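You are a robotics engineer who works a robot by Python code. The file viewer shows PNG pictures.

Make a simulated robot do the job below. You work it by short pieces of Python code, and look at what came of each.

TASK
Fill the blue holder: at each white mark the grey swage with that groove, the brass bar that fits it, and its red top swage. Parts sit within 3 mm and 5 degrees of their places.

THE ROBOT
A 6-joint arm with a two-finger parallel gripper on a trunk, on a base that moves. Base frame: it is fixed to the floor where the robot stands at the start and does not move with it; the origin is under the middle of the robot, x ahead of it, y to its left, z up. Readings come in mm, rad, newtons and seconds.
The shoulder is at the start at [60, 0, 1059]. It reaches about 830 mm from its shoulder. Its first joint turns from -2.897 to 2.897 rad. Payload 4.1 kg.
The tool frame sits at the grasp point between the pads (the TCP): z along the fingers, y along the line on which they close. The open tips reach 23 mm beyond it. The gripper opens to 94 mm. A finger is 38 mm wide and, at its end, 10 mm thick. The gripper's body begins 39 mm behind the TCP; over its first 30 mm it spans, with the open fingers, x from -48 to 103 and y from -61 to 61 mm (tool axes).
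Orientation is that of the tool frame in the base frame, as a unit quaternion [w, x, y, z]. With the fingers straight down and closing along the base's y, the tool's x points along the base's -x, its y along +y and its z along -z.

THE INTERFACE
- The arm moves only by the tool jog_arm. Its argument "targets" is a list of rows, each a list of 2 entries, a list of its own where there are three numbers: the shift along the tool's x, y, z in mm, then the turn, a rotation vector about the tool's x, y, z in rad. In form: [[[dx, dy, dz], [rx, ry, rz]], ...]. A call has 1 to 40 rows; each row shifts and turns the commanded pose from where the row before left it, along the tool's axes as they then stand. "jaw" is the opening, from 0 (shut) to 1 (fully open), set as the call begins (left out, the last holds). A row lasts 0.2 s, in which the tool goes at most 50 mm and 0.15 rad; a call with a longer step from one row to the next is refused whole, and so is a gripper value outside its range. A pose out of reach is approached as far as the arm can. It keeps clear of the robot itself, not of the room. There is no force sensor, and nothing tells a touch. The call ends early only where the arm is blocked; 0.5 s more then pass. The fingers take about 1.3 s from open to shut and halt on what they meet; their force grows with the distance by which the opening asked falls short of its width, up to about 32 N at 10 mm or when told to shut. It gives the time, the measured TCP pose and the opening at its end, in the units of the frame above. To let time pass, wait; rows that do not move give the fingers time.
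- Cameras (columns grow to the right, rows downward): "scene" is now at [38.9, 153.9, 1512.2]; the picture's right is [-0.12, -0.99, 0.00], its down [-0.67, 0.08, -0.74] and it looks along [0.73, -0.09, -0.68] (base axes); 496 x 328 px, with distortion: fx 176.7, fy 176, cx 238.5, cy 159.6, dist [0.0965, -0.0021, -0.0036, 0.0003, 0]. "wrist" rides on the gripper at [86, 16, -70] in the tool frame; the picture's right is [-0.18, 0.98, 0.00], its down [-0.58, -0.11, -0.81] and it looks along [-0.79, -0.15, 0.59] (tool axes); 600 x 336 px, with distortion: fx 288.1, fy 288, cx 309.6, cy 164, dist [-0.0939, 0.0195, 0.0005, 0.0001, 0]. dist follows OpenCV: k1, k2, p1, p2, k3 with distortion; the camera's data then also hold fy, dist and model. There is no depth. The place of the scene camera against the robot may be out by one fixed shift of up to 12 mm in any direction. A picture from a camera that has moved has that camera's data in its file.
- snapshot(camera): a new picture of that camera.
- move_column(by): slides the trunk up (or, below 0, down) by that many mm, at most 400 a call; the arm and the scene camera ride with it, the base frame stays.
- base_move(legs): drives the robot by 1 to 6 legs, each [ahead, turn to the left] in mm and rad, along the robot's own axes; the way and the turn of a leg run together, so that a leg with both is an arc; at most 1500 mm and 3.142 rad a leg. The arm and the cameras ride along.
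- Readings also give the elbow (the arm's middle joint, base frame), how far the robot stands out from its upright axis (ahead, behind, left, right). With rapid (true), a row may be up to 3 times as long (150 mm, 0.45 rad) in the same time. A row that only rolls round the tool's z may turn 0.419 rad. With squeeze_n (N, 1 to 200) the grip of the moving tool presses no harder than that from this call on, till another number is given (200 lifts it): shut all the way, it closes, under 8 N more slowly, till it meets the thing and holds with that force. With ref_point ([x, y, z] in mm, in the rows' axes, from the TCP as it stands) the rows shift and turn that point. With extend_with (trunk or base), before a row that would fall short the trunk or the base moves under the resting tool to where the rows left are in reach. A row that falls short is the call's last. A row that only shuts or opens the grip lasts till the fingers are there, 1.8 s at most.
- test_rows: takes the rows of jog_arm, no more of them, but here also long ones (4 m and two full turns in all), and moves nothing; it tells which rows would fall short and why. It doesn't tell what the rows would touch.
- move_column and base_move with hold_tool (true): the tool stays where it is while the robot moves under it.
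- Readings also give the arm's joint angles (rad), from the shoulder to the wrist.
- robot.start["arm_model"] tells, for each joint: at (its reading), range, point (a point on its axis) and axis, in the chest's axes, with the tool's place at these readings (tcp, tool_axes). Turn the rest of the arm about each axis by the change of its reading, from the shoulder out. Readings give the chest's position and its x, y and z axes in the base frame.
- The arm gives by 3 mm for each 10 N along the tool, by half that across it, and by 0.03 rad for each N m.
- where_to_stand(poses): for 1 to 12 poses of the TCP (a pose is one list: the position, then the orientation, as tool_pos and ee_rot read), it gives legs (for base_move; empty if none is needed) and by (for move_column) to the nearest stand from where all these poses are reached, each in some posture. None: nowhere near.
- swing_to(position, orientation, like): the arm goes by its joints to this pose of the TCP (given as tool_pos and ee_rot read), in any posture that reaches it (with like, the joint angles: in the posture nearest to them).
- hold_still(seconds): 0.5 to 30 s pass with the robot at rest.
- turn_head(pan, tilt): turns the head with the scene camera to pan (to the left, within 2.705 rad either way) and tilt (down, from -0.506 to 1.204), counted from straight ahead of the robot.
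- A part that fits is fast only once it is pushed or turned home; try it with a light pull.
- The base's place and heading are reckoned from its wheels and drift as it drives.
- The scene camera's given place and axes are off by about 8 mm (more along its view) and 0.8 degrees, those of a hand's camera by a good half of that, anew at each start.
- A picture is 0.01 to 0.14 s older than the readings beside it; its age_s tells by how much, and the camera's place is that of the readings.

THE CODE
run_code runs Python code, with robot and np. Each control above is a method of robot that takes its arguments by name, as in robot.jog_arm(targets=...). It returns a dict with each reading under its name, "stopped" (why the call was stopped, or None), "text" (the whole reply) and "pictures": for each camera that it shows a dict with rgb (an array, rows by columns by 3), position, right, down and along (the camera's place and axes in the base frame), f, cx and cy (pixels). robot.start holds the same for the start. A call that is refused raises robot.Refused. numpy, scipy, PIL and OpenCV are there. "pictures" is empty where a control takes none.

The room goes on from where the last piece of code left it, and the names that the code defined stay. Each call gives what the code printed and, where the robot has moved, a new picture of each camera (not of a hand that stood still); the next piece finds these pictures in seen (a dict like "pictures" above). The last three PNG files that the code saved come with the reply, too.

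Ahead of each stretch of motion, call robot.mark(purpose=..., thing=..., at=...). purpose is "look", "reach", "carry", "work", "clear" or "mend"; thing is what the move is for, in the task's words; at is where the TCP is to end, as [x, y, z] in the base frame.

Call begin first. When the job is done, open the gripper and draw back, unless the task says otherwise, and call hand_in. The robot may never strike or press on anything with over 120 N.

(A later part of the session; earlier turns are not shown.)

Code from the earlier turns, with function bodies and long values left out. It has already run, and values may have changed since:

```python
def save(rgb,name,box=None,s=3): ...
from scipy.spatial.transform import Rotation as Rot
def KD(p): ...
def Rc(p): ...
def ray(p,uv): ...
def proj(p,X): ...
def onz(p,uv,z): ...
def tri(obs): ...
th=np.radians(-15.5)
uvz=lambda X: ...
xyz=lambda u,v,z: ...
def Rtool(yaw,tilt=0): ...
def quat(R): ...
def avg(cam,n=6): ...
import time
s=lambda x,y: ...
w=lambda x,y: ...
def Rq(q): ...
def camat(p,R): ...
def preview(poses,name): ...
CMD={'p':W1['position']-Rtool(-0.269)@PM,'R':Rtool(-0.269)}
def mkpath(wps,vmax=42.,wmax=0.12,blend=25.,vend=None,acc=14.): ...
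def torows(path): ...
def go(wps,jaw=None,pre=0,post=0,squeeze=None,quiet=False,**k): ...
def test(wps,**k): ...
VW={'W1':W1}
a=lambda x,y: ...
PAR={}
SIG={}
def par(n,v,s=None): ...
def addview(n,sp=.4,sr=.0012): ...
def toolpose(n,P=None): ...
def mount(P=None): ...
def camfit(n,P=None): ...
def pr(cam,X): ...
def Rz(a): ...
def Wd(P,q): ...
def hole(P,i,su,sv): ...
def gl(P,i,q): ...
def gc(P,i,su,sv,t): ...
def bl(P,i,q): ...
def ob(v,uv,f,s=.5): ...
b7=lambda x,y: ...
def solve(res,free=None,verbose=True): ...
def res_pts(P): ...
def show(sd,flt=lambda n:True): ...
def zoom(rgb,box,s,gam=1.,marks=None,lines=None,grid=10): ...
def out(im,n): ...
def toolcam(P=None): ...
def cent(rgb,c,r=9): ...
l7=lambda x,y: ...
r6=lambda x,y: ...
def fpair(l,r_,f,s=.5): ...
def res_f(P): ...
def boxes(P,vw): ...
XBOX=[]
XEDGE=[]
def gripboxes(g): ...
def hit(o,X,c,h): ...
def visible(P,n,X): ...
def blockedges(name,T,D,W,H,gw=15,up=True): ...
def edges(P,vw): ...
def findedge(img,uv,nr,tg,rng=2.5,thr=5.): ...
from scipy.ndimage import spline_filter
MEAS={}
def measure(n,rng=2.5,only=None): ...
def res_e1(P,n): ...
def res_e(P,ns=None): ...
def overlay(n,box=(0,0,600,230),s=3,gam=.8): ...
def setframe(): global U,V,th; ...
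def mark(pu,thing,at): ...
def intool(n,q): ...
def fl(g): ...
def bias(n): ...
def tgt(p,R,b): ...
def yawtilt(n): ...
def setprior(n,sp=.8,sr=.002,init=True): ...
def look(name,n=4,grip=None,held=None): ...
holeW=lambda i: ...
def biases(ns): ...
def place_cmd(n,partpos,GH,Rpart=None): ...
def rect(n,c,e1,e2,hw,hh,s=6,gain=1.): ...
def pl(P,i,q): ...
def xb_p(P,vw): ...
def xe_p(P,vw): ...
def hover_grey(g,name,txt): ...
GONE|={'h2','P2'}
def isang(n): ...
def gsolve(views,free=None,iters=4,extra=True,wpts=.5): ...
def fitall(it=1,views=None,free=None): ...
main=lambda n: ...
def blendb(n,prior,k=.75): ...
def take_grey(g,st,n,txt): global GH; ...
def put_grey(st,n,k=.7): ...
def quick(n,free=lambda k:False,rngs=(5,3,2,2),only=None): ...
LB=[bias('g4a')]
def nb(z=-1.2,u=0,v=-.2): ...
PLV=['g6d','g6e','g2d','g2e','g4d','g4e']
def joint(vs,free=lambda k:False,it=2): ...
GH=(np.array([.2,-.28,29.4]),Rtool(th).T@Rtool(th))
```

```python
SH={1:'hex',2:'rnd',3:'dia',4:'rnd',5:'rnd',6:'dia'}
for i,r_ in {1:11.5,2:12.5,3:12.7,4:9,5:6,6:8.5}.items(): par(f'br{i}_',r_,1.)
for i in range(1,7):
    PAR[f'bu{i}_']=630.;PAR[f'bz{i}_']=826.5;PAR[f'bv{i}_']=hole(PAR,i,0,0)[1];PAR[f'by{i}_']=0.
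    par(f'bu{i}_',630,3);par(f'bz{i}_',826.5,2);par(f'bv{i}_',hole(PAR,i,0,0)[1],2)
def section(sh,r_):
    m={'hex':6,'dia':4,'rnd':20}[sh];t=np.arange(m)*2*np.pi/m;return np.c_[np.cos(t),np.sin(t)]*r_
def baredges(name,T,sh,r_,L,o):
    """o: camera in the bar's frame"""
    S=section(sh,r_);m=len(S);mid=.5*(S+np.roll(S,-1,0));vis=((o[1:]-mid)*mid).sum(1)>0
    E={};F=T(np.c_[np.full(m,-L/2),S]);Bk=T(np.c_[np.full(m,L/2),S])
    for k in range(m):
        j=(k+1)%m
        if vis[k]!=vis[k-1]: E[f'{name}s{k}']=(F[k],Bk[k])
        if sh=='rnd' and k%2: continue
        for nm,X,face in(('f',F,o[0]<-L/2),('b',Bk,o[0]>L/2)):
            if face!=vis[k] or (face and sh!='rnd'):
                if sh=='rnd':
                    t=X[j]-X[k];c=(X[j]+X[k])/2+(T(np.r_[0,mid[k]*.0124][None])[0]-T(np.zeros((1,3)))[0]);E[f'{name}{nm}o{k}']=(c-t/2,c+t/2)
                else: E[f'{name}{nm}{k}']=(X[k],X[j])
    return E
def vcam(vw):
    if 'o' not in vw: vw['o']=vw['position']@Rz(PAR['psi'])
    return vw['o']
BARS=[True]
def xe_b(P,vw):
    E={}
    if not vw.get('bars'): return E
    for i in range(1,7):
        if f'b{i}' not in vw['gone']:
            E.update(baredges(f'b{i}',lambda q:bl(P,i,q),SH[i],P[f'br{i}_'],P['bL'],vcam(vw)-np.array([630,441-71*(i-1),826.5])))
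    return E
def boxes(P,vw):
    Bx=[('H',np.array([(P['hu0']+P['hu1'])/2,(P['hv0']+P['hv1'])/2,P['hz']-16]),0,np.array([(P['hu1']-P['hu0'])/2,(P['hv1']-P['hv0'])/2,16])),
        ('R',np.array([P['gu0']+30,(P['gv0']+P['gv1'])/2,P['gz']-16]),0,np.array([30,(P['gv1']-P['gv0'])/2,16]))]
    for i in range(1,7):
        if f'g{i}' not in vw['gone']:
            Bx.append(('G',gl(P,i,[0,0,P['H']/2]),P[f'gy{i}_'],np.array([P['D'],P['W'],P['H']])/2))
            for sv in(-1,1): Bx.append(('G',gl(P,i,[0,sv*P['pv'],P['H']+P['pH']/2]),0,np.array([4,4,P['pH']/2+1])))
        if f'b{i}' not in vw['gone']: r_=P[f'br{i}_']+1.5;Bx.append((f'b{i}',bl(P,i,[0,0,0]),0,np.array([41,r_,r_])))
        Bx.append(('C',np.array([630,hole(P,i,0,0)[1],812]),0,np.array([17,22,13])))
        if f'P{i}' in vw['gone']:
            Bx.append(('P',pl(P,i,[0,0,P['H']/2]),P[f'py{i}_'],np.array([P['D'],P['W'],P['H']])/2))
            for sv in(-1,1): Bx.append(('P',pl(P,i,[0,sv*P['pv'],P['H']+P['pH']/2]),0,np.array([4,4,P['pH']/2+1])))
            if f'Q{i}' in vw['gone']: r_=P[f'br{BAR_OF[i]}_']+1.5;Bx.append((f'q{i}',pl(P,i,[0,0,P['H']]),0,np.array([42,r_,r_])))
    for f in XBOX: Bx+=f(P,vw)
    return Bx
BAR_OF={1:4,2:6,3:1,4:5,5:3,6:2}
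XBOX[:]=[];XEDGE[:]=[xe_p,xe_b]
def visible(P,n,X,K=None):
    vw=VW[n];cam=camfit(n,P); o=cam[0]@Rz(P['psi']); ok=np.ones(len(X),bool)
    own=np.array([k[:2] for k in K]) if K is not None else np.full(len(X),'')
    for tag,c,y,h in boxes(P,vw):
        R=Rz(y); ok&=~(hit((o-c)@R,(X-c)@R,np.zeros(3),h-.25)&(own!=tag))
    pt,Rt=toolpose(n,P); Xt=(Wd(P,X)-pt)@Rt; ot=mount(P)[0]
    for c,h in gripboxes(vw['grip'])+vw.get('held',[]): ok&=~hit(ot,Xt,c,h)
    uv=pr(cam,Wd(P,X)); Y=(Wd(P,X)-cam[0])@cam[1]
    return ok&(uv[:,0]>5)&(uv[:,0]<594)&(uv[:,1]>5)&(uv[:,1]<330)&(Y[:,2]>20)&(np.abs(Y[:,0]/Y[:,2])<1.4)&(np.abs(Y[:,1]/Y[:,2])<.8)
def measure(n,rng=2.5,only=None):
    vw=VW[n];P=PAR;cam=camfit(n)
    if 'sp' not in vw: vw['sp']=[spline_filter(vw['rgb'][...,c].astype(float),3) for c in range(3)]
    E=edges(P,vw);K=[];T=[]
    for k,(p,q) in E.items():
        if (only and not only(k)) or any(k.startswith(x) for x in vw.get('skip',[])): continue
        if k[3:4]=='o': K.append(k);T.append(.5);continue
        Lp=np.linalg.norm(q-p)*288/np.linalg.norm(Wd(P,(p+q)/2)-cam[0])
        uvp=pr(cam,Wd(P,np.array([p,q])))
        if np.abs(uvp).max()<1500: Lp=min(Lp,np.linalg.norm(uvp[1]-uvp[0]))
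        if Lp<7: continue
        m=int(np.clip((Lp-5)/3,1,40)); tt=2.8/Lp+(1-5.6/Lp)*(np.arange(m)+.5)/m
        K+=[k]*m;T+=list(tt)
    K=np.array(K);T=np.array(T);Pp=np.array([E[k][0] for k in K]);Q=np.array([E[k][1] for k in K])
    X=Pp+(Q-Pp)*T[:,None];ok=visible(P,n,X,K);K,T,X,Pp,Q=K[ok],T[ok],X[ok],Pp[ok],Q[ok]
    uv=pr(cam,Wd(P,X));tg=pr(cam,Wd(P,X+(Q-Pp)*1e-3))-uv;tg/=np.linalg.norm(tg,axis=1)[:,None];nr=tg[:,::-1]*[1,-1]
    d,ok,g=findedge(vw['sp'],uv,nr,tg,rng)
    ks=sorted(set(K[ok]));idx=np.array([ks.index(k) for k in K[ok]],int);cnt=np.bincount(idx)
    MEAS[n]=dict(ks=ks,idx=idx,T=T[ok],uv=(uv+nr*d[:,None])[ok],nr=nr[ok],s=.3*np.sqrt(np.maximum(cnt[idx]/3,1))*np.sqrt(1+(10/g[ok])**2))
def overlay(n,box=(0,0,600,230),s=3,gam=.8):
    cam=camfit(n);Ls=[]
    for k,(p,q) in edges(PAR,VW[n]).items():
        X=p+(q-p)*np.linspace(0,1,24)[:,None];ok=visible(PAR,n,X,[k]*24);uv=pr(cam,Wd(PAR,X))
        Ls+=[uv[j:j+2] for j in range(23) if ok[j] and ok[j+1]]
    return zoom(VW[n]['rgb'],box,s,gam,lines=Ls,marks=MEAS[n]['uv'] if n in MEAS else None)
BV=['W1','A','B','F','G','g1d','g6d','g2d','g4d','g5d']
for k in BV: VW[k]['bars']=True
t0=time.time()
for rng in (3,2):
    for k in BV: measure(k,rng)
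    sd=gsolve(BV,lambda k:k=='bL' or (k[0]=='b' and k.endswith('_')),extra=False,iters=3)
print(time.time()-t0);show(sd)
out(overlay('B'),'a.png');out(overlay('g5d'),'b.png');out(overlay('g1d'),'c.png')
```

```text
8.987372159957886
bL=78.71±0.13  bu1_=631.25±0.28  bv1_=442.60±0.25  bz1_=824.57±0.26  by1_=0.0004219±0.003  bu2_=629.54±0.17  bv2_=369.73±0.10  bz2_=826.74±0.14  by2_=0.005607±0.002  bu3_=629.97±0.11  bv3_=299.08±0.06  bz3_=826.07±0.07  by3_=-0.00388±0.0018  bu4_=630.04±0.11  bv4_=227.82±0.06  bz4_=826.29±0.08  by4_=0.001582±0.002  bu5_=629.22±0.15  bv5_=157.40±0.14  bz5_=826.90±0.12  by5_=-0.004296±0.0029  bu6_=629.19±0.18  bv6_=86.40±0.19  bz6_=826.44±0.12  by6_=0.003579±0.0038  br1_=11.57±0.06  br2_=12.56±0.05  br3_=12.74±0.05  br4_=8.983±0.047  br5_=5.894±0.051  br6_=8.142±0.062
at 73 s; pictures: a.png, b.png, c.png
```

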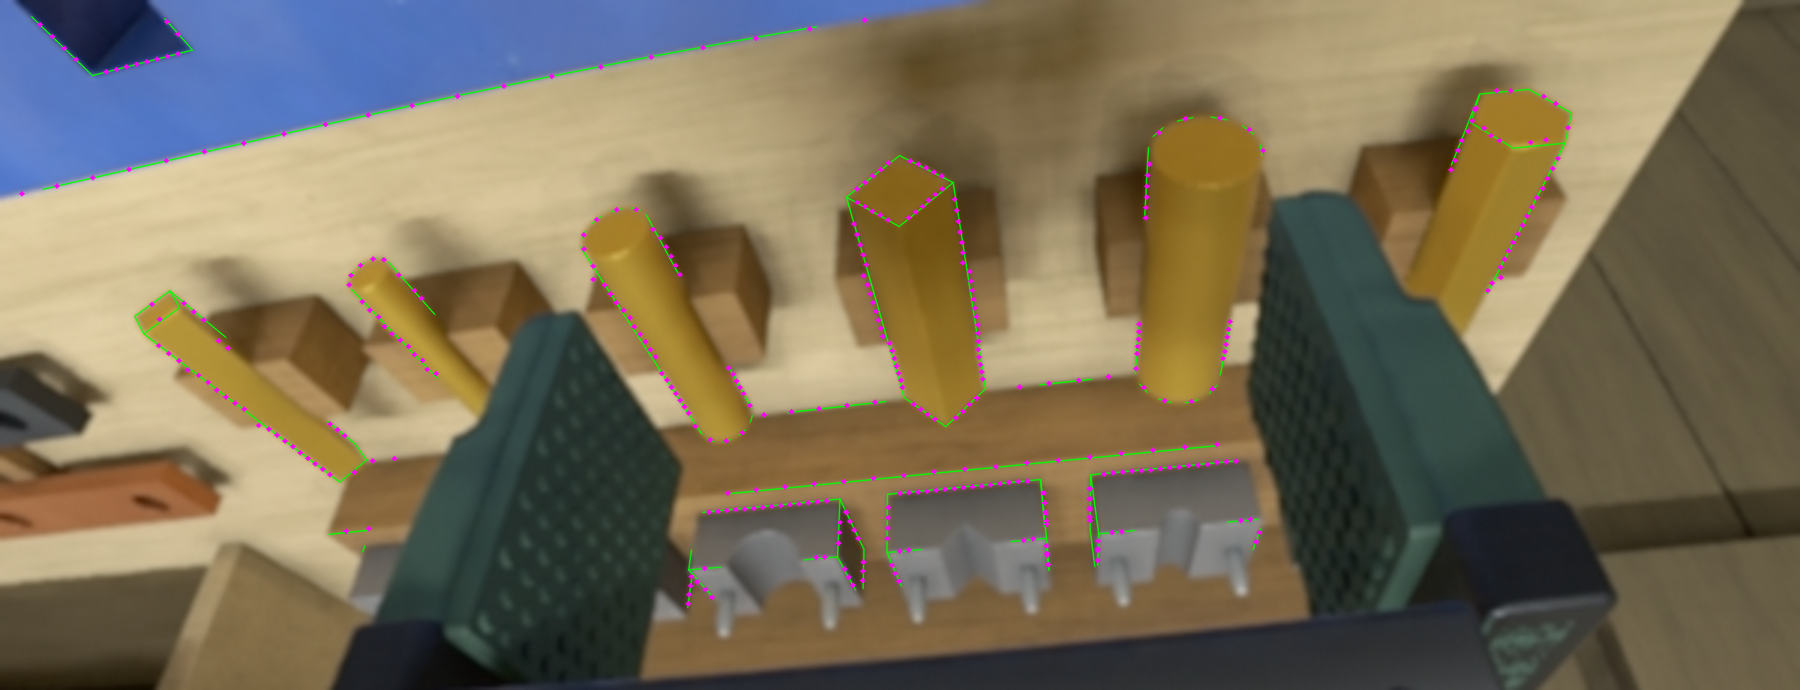

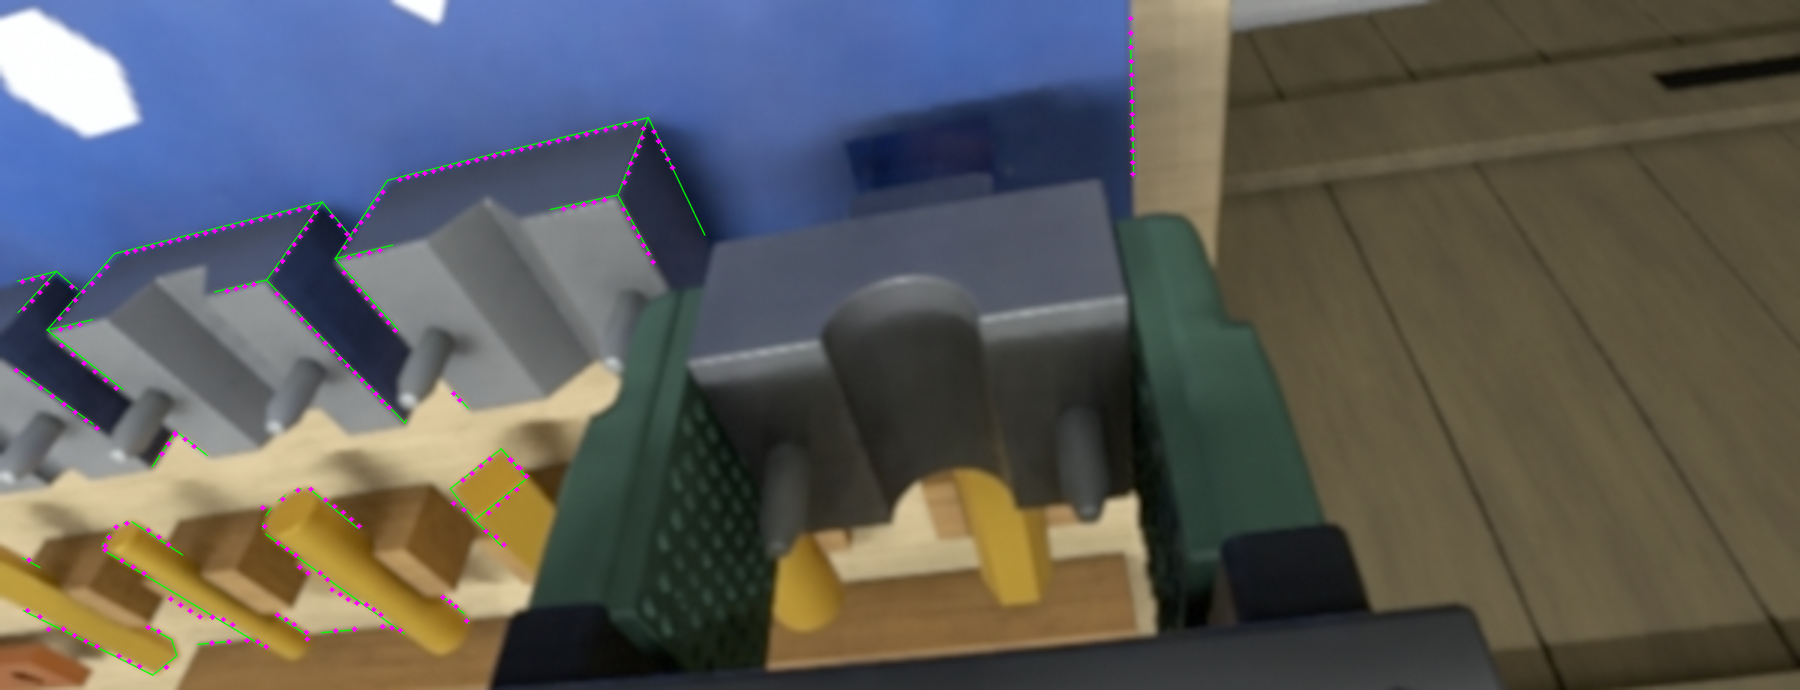

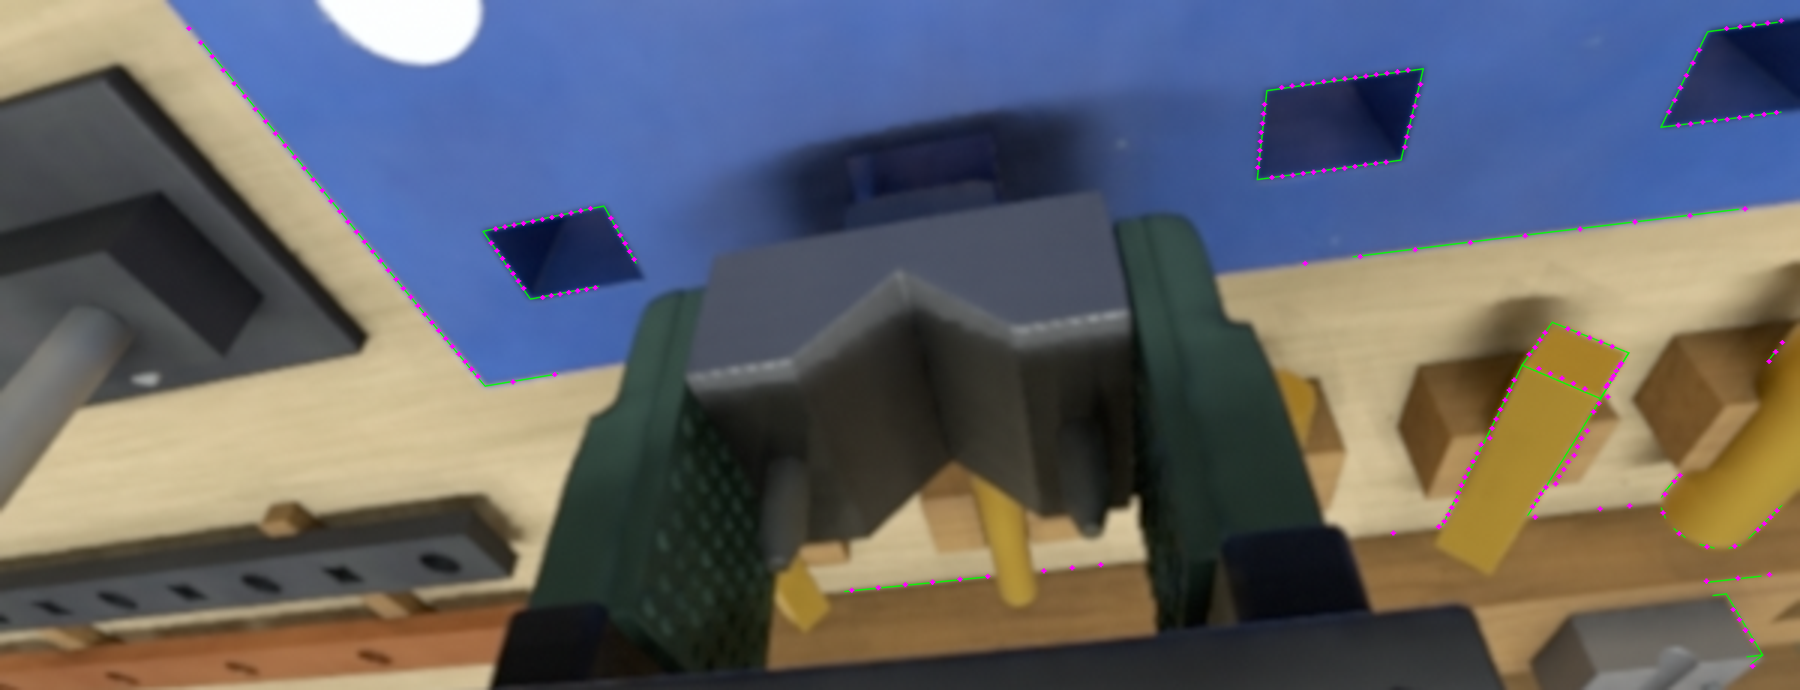

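```python
for i in range(1,7):
    for k,v in(('bu',629.7),('bv',hole(PAR,i,0,0)[1]+.2),('bz',826.4)): SIG[f'{k}{i}_']=(v,.5)
    SIG[f'by{i}_']=(0,.005)
PAR['bu1_'],PAR['bv1_'],PAR['bz1_']=629.8,441.1,826.3
RB=Rtool(th-np.pi/2);ZB=8.
LB[0]=(xyz(.5,.3,-1.2),np.eye(3))
_look=look
def look(name,n=4,grip=None,held=None):
    p=_look(name,n,grip,held);p['bars']=True;return p
c=Wd(PAR,bl(PAR,1,[0,0,0]))
mark("clear","grey swage",CMD['p']+[0,0,45])
go([],jaw=62/94.1,pre=1,quiet=True)
go([(CMD['p']+[0,0,45],CMD['R'],22)])
wp=[tgt(c+xyz(-25,0,80),Rtool(th-1.35),nb()),(*tgt(c+[0,0,ZB+36],RB,nb()),42)]
print(test(wp,wmax=.14))
mark("reach","hexagon brass bar",c+[0,0,ZB])
go(wp,jaw=1,wmax=.14)
look('b1a');quick('b1a');print('bar in tool',intool('b1a',bl(PAR,1,[0,0,0])));out(overlay('b1a'),'a.png')
```

```text
4 rows t 74.8 cmd [513.5 440.1 906.5] err [ 0.7  0.8 -0.9] [ 0.001 -0.001  0.004] grip 61.9 stopped None trunk [204.4, 218.1, 1058.0]
every row is in reach
14 rows t 77.9 cmd [629.3 440.8 871.5] err [ 0.5 -2.3 -0.8] [-0.003 -0.    -0.002] grip 93.8 stopped None trunk [204.4, 218.1, 1058.0]
b1a 240 rms px 0.63 tcp [630.1  440.64 870.22] bias [ 0.8  -0.16 -1.28] [-0.009 -0.002 -0.003]
bar in tool [ 0.864 -0.371 43.917]
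at 78 s; pictures: scene, wrist, a.png
```

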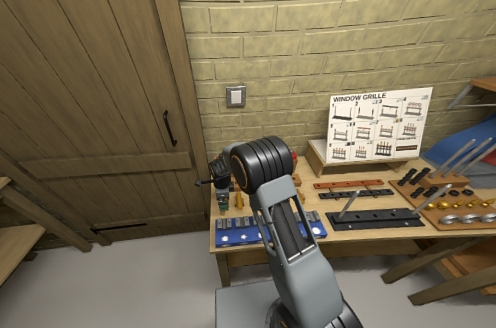

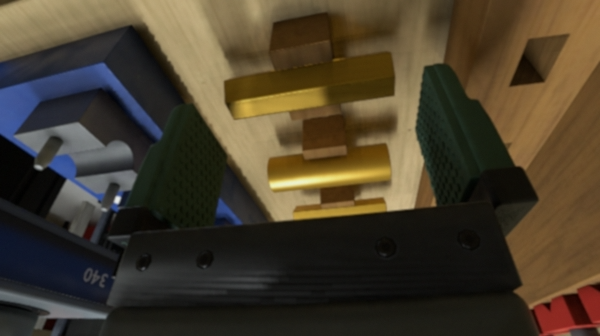

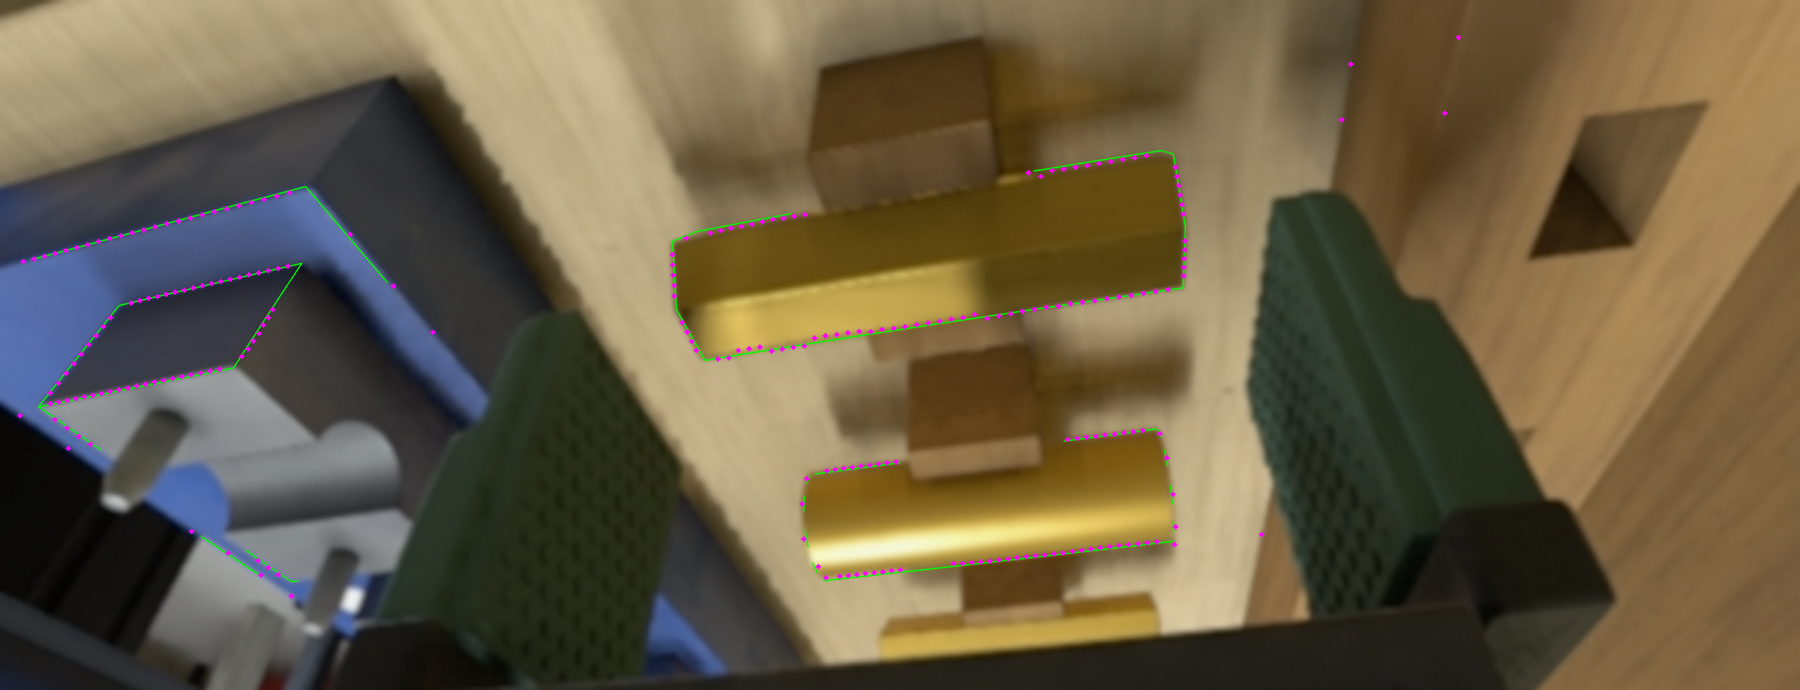

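```python
GV=['W1','A','B','C','D','F','G','H','g1a','g1d','g6a','g6d','g2a','g2d','g4d','g5d','b1a']
t0=time.time();sd=fitall(1,GV);print(time.time()-t0);show(sd,lambda n:n[:2] not in('s_','k_','st') and '.' not in n);biases(GV[1:])
```

```text
{'W1': 0.65, 'A': 0.34, 'B': 0.48, 'C': 0.27, 'D': 0.33, 'F': 0.62, 'G': 0.4, 'H': 0.23, 'g1a': 0.23, 'g1d': 0.45, 'g6a': 0.28, 'g6d': 0.48, 'g2a': 0.2, 'g2d': 0.48, 'g4d': 0.43, 'g5d': 0.59, 'b1a': 0.43}
17.85420513153076
crx=-0.005516±0.00049  cpx=1.977±0.28  cry=0.007116±0.00077  cpy=0.685±0.12  crz=0.006386±0.00066  cpz=-0.3454±0.31  psi=-0.306±0.00044  bz=798.98±0.26  hu0=445.41±0.23  hu1=544.43±0.18  hv0=49.07±0.30  hv1=478.41±0.25  hz=832.92±0.21  hcu=514.96±0.18  hcv=440.63±0.23  P=70.87±0.07  ha=8.552±0.022  hb=12.64±0.03  gu0=704.57±0.22  gz=832.06±0.24  gv0=50.27±1.04  gv1=477.24±1.32  W=54.00±0.06  D=39.28±0.06  H=23.23±0.04  pv=19.81±0.18  pH=16.05±0.22  bL=79.05±0.11  gu1_=734.95±0.25  gv1_=441.27±0.25  gy1_=0.001969±0.0019  bu1_=629.48±0.18  bv1_=440.87±0.23  bz1_=826.55±0.22  by1_=0.0008113±0.0019  gu2_=734.89±0.24  gv2_=370.05±0.21  gy2_=-0.0006344±0.0012  bu2_=629.65±0.19  bv2_=369.78±0.19  bz2_=826.48±0.22  by2_=0.001524±0.0017  gu3_=734.76±0.24  gv3_=298.79±0.19  gy3_=-0.0001488±0.0017  bu3_=629.89±0.19  bv3_=299.04±0.18  bz3_=826.10±0.21  by3_=-0.002847±0.0018  gu4_=734.84±0.24  gv4_=227.49±0.20  gy4_=-0.0009339±0.0012  bu4_=629.88±0.19  bv4_=227.96±0.18  bz4_=826.39±0.21  by4_=-2.213e-05±0.002  gu5_=734.79±0.24  gv5_=156.42±0.23  gy5_=-0.002647±0.0014  bu5_=629.54±0.21  bv5_=157.27±0.23  bz5_=826.66±0.23  by5_=-0.001148±0.0027  gu6_=734.79±0.25  gv6_=85.31±0.28  gy6_=-0.0001185±0.0024  bu6_=629.60±0.22  bv6_=86.00±0.27  bz6_=826.19±0.23  by6_=0.001163±0.003  b3r=11.90±0.60  fx=17.94±0.18  ftz=22.31±0.36  fe=0.2638±0.17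  fz2=-27.53±0.33  gu1=765.00±100.00  ru0=790.00±20.00  rz=895.00±20.00  pu1_=513.45±0.27  pv1_=439.71±0.24  py1_=-0.005179±0.0034  pu2_=514.43±0.19  pv2_=369.64±0.20  py2_=0.00413±0.0014  pu3_=515.47±0.19  pv3_=299.26±0.19  py3_=-0.003237±0.0016  pu4_=515.80±0.19  pv4_=227.96±0.20  py4_=-0.001125±0.0029  pu5_=515.72±0.18  pv5_=156.81±0.21  py5_=0.0006546±0.0013  pu6_=515.09±0.70  pv6_=85.70±0.70  py6_=0±0.015  br1_=11.34±0.04  br2_=12.51±0.04  br3_=12.69±0.05  br4_=8.938±0.047  br5_=5.911±0.051  br6_=8.135±0.059
A [ 1.19 -0.78  0.51] [-0.001  0.004  0.002] tp err [0.36 0.68 0.29] cam err [-0.81  0.07 -1.33]
B [-0.76  0.59 -0.5 ] [-0.004  0.006  0.002] tp err [ 0.32 -0.69  0.1 ] cam err [ 0.39 -0.35 -0.68]
C [ 0.75 -0.91 -0.77] [-0.001  0.004  0.002] tp err [-0.27 -0.72  1.07] cam err [-0.01  0.15 -0.38]
D [ 0.37 -0.79 -2.35] [-0.003  0.006  0.004] tp err [ 0.11 -0.02  2.34] cam err [0.88 2.91 0.31]
F [ 1.31  0.73 -2.09] [-0.004  0.006  0.003] tp err [-0.5  -0.21  0.16] cam err [-0.72  0.23  0.28]
G [-0.   -0.   -1.14] [-0.001 -0.     0.003] tp err [ 0.93 -0.95 -0.2 ] cam err [ 0.59  0.77 -1.46]
H [-0.8  -0.22  1.21] [-0.003  0.002  0.002] tp err [-0.04 -0.24  0.06] cam err [ 0.5   0.77 -0.82]
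g1a [ 1.09  1.36 -1.57] [-0.001  0.005  0.003] tp err [ 0.29 -0.6   0.58] cam err [ 0.62 -0.35  0.38]
g1d [ 0.44  0.57 -0.96] [-0.002  0.004  0.005] tp err [ 0.72 -0.72  0.5 ] cam err [-0.07  1.23  0.17]
g6a [ 0.25 -1.02 -1.4 ] [-0.003  0.006  0.005] tp err [ 0.77 -0.22  0.94] cam err [0.91 1.28 0.6 ]
g6d [ 0.12 -0.21  0.71] [0.    0.001 0.004] tp err [ 1.08 -1.07  0.5 ] cam err [ 1.2   0.87 -0.88]
g2a [-0.67  0.07 -0.31] [ 0.     0.001 -0.   ] tp err [-0.48 -0.61  0.54] cam err [ 0.78 -0.16  0.65]
g2d [-0.8   1.25 -0.82] [-0.002  0.     0.003] tp err [ 1.19 -1.35  0.03] cam err [-0.5   1.43 -0.37]
g4d [ 1.51 -0.12 -0.83] [-0. -0.  0.] tp err [ 1.06 -0.93 -0.45] cam err [-1.21  0.78 -0.11]
g5d [ 1.71  1.29 -0.66] [-0.002 -0.     0.002] tp err [ 0.5  -0.84  0.19] cam err [1.09 1.51 0.85]
b1a [ 0.61 -0.11 -0.81] [-0.005 -0.003 -0.001] tp err [-0.16 -2.14  0.01] cam err [0.74 0.37 0.79]
at 78 s; pictures: none, as the robot has not moved
```

```python
RB=Rtool(th-np.pi/2)
def qpos(st): return Wd(PAR,pl(PAR,st,[0,0,PAR['H']-.6]))
def take_bar(i,st,n,txt,descend=True):
    global BH,HB
    c=Wd(PAR,bl(PAR,i,[0,0,0]))
    if descend:
        go([(*tgt(c+[0,0,ZB],RB,bias(n+'a')),16)])
    look(n+'b');quick(n+'b');e=intool(n+'b',bl(PAR,i,[0,0,0]));print('bar in tool',e)
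    if abs(e[1])>3 or abs(e[2]-ZB)>3.5 or abs(e[0])>4: out(overlay(n+'b'),'a.png');return False
    r=go([],jaw=0,pre=1)
    pt,Rt=toolpose(n+'b');BH=(e*[1,0,1]+[0,-.28,0],Rt.T@Rtool(th));rr=PAR[f'br{i}_']
    HB=[(BH[0],np.array([rr+2,42,rr+2]))]
    look(n+'c')
    if not 74<r['grip_width']<81: return False
    h=qpos(st);mark("carry",txt,h+[0,0,ZB])
    p0=CMD['p'].copy();R0=CMD['R'].copy();Rt=Rtool(th)@BH[1].T;o=-Rt@BH[0];b=bias(n+'b');LB[0]=b
    go([(p0+[0,0,20],R0,18),(p0+[0,0,82],R0),tgt(h+o+[0,0,54],Rt,b),(*tgt(h+o+[0,0,rr+11],Rt,b),18)],blend=22)
    GONE.add(f'b{i}');look(n+'d',held=HB);quick(n+'d');PLV.append(n+'d')
    pt,Rt=toolpose(n+'d');print('bar minus place',uvz(pt+Rt@BH[0]-qpos(st)),uvz(Rot.from_matrix(Rt@BH[1]@Rtool(th).T).as_rotvec()))
    out(overlay(n+'d'),'a.png')
    out(np.hstack([zoom(VW[n+k]['rgb'],(170,40,440,200),3,.7) for k in 'cd']),'b.png');return True
take_bar(1,3,'b1',"hexagon brass bar")
```

```text
3 rows t 79.0 cmd [628.9 441.  835.4] err [ 2.2  0.8 -0.7] [-0.001  0.002 -0.001] grip 93.8 stopped None trunk [204.2, 218.3, 1058.0]
b1b 131 rms px 0.31 tcp [629.95 442.22 834.49] bias [ 1.08  1.24 -0.87] [-0.     0.001 -0.001]
bar in tool [-1.383 -0.445  7.937]
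1 rows t 80.1 cmd [628.9 441.  835.4] err [ 2.1  0.6 -0.8] [-0.001  0.002 -0.001] grip 79.8 stopped None trunk [204.3, 218.1, 1058.0]
11 rows t 82.7 cmd [514.7 299.4 886.7] err [ 0.5 -0.2 -0.7] [-0.001  0.002 -0.001] grip 79.7 stopped None trunk [204.3, 218.1, 1058.0]
b1d 235 rms px 0.55 tcp [516.04 300.51 886.04] bias [ 1.34  1.14 -0.66] [-0.002 -0.001 -0.001]
bar minus place [ 0.414 -0.328 22.541] [-0.002 -0.002  0.   ]
at 83 s; pictures: scene, wrist, a.png, b.png
```

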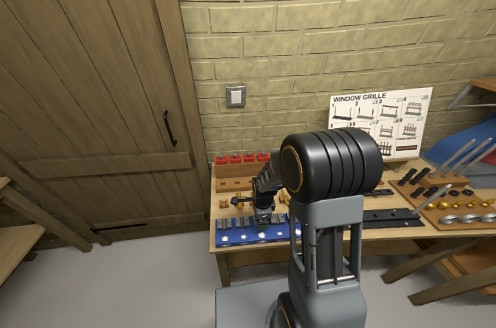

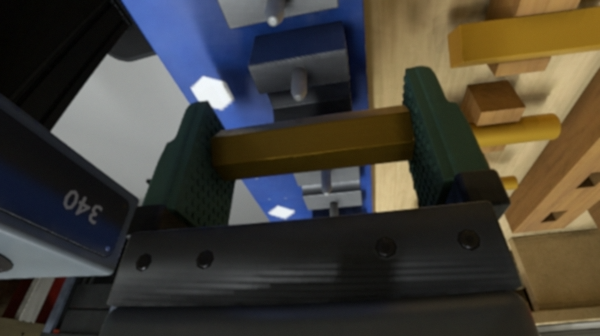

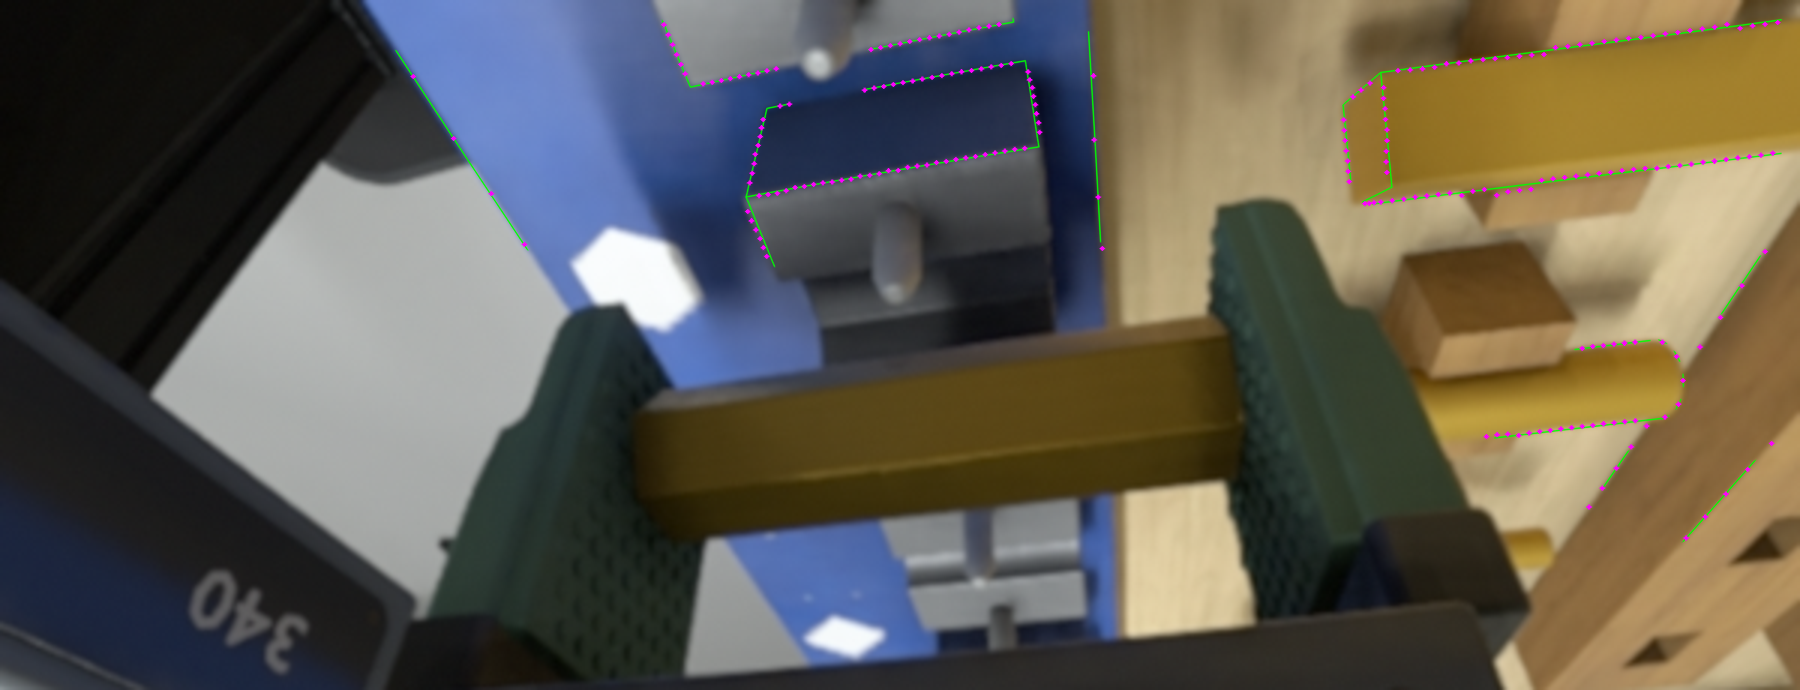

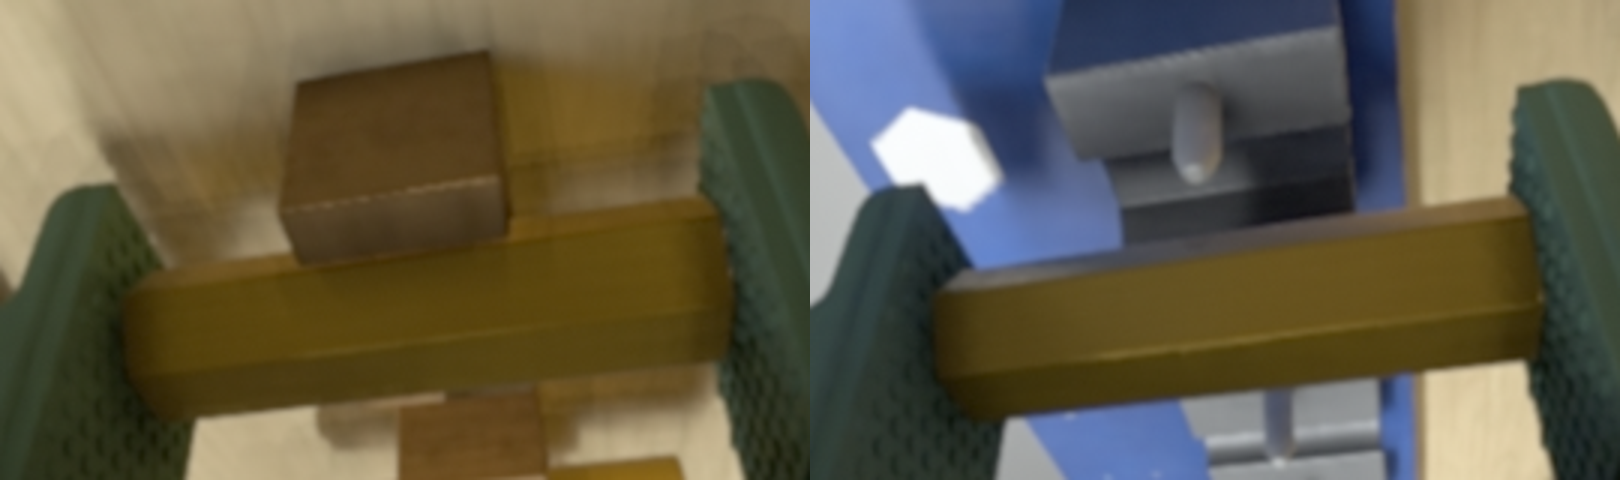

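```python
def put_bar(st,n,k=.8):
    h=qpos(st);pt,Rt=toolpose(n+'d');e=pt+Rt@BH[0]-h;z=e[2];e[2]=0
    p0=CMD['p']-k*e;R0=CMD['R'].copy()
    go([(p0+[0,0,-6],R0,8),(p0+[0,0,-z-.6],R0,8)],blend=2)
    look(n+'e',held=HB);quick(n+'e');pt,Rt=toolpose(n+'e');e=uvz(pt+Rt@BH[0]-qpos(st));print('bar minus place',e)
    out(np.hstack([zoom(VW[n+k]['rgb'],(170,40,440,200),3,.7) for k in 'de']),'c.png')
    LB[0]=bias(n+'d')
    return abs(e[2])<1.6 and abs(e[0])<2 and abs(e[1])<1.6
def let_bar(st,n):
    mark("clear","brass bar",CMD['p']+[0,0,48])
    go([],jaw=1,pre=1,quiet=True);GONE.add(f'Q{st}');look(n+'f')
def reach_bar(i,txt):
    c=Wd(PAR,bl(PAR,i,[0,0,0]));mark("reach",txt,c+[0,0,ZB])
    p0=CMD['p'].copy();R0=CMD['R'].copy();b=LB[0]
    go([(p0+[0,0,22],R0,22),(p0+[0,0,52],R0),tgt(c+[0,0,ZB+72],RB,b),(*tgt(c+[0,0,ZB+30],RB,b),30),(*tgt(c+[0,0,ZB],RB,b),18)],blend=22)
if put_bar(3,'b1'):
    let_bar(3,'b1');reach_bar(3,"large diamond brass bar");take_bar(3,5,'b3',"large diamond brass bar",False)
```

```text
4 rows t 83.8 cmd [514.4 299.6 863.6] err [ 0.6 -1.1  0.9] [-0.001 -0.001  0.002] grip 79.8 stopped None trunk [204.0, 218.0, 1058.1]
b1e 246 rms px 0.52 tcp [515.67 301.12 864.44] bias [1.31 1.48 0.88] [-0.004 -0.002  0.001]
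bar minus place [0.141 0.72  0.943]
10 rows t 87.0 cmd [628.5 297.9 834.8] err [ 1.1  0.1 -2.1] [0.001 0.004 0.001] grip 93.9 stopped None trunk [204.2, 218.1, 1058.0]
b3b 178 rms px 0.67 tcp [629.24 299.06 832.66] bias [ 0.69  1.16 -2.1 ] [0.002 0.006 0.003]
bar in tool [-0.057  0.695  6.563]
1 rows t 88.3 cmd [628.5 297.9 834.8] err [ 1.4  0.2 -2.4] [0.    0.002 0.001] grip 79.6 stopped None trunk [204.3, 218.1, 1058.0]
11 rows t 90.9 cmd [515.4 155.7 887.9] err [ 1.  -0.4  1. ] [0.    0.002 0.001] grip 79.6 stopped None trunk [204.3, 218.0, 1058.0]
b3d 189 rms px 0.49 tcp [515.96 156.72 888.65] bias [0.61 1.04 0.75] [-0.002 -0.     0.001]
bar minus place [ 0.552  0.047 26.528] [-0.004 -0.006 -0.002]
at 91 s; pictures: scene, wrist, c.png, a.png, b.png
```

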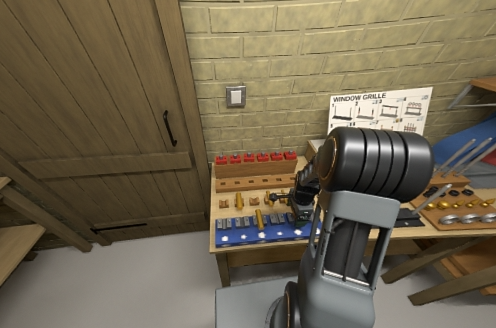

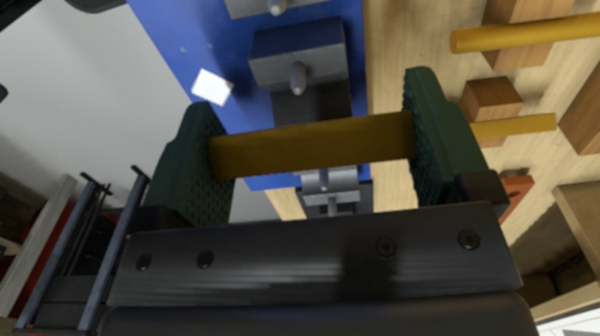

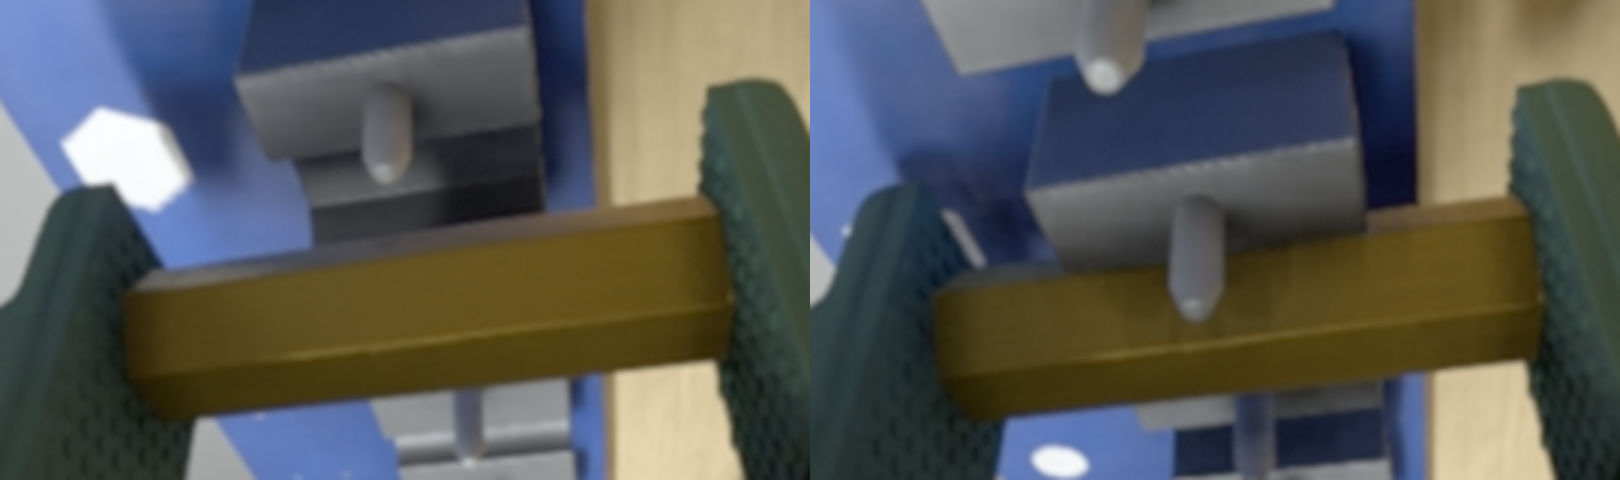

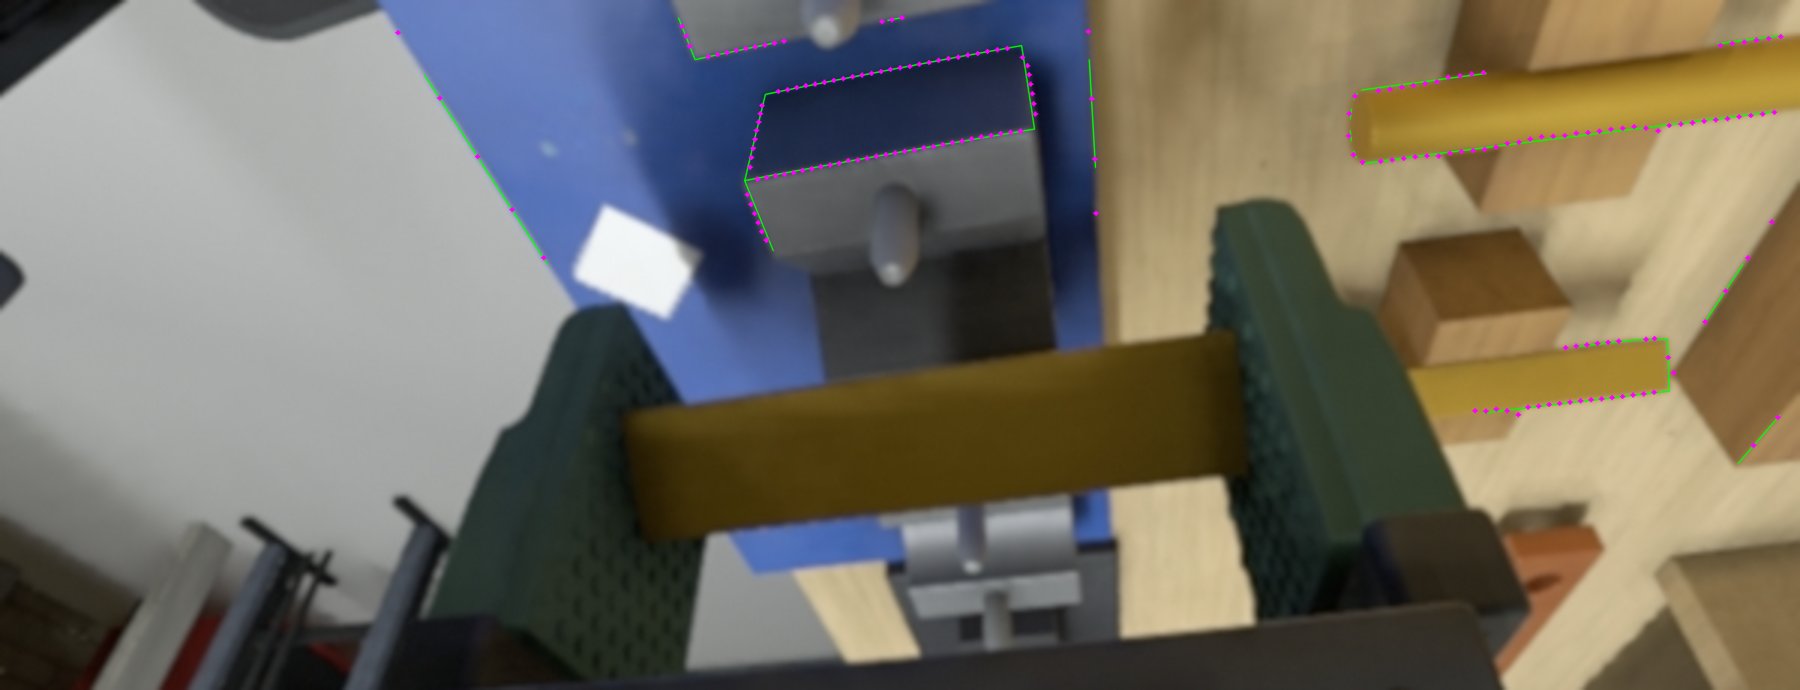

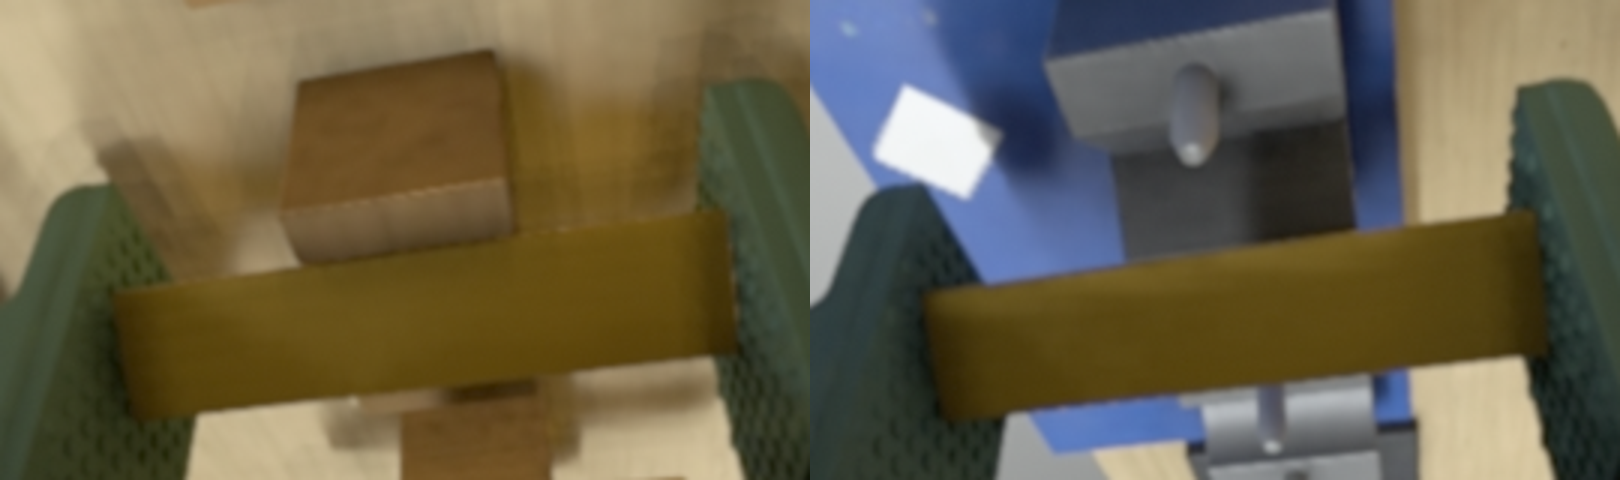

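```python
if put_bar(5,'b3'):
    let_bar(5,'b3');reach_bar(5,"small round brass bar");take_bar(5,4,'b5',"small round brass bar",False)
```

```text
4 rows t 92.0 cmd [514.9 155.6 860.8] err [ 0.5 -0.7  2. ] [0.    0.002 0.001] grip 79.6 stopped None trunk [204.1, 218.2, 1058.1]
b3e 202 rms px 0.49 tcp [515.44 156.65 862.2 ] bias [0.52 1.01 1.42] [-0.003 -0.001  0.002]
bar minus place [-0.064  0.336  0.078]
10 rows t 95.4 cmd [628.9 156.2 833.9] err [ 2.  -1.5 -1.7] [0.    0.003 0.003] grip 93.7 stopped None trunk [204.2, 218.0, 1058.0]
b5b 138 rms px 0.39 tcp [629.93 156.84 832.36] bias [ 1.    0.61 -1.56] [-0.003  0.006 -0.001]
bar in tool [ 0.434 -0.358  5.701]
1 rows t 96.6 cmd [628.9 156.2 833.9] err [ 2.3 -1.4 -1.6] [0.    0.003 0.003] grip 79.4 stopped None trunk [204.2, 218.0, 1058.0]
10 rows t 99.1 cmd [514.3 227.  879.7] err [-0.6 -0.6  0.4] [0.    0.003 0.003] grip 79.4 stopped None trunk [204.2, 218.1, 1058.0]
b5d 202 rms px 0.37 tcp [513.64 227.3  878.75] bias [-0.66  0.3  -0.98] [-0.001  0.001  0.004]
bar minus place [-2.224  0.449 17.489] [ 0.003 -0.004  0.004]
at 99 s; pictures: scene, wrist, c.png, a.png, b.png
```

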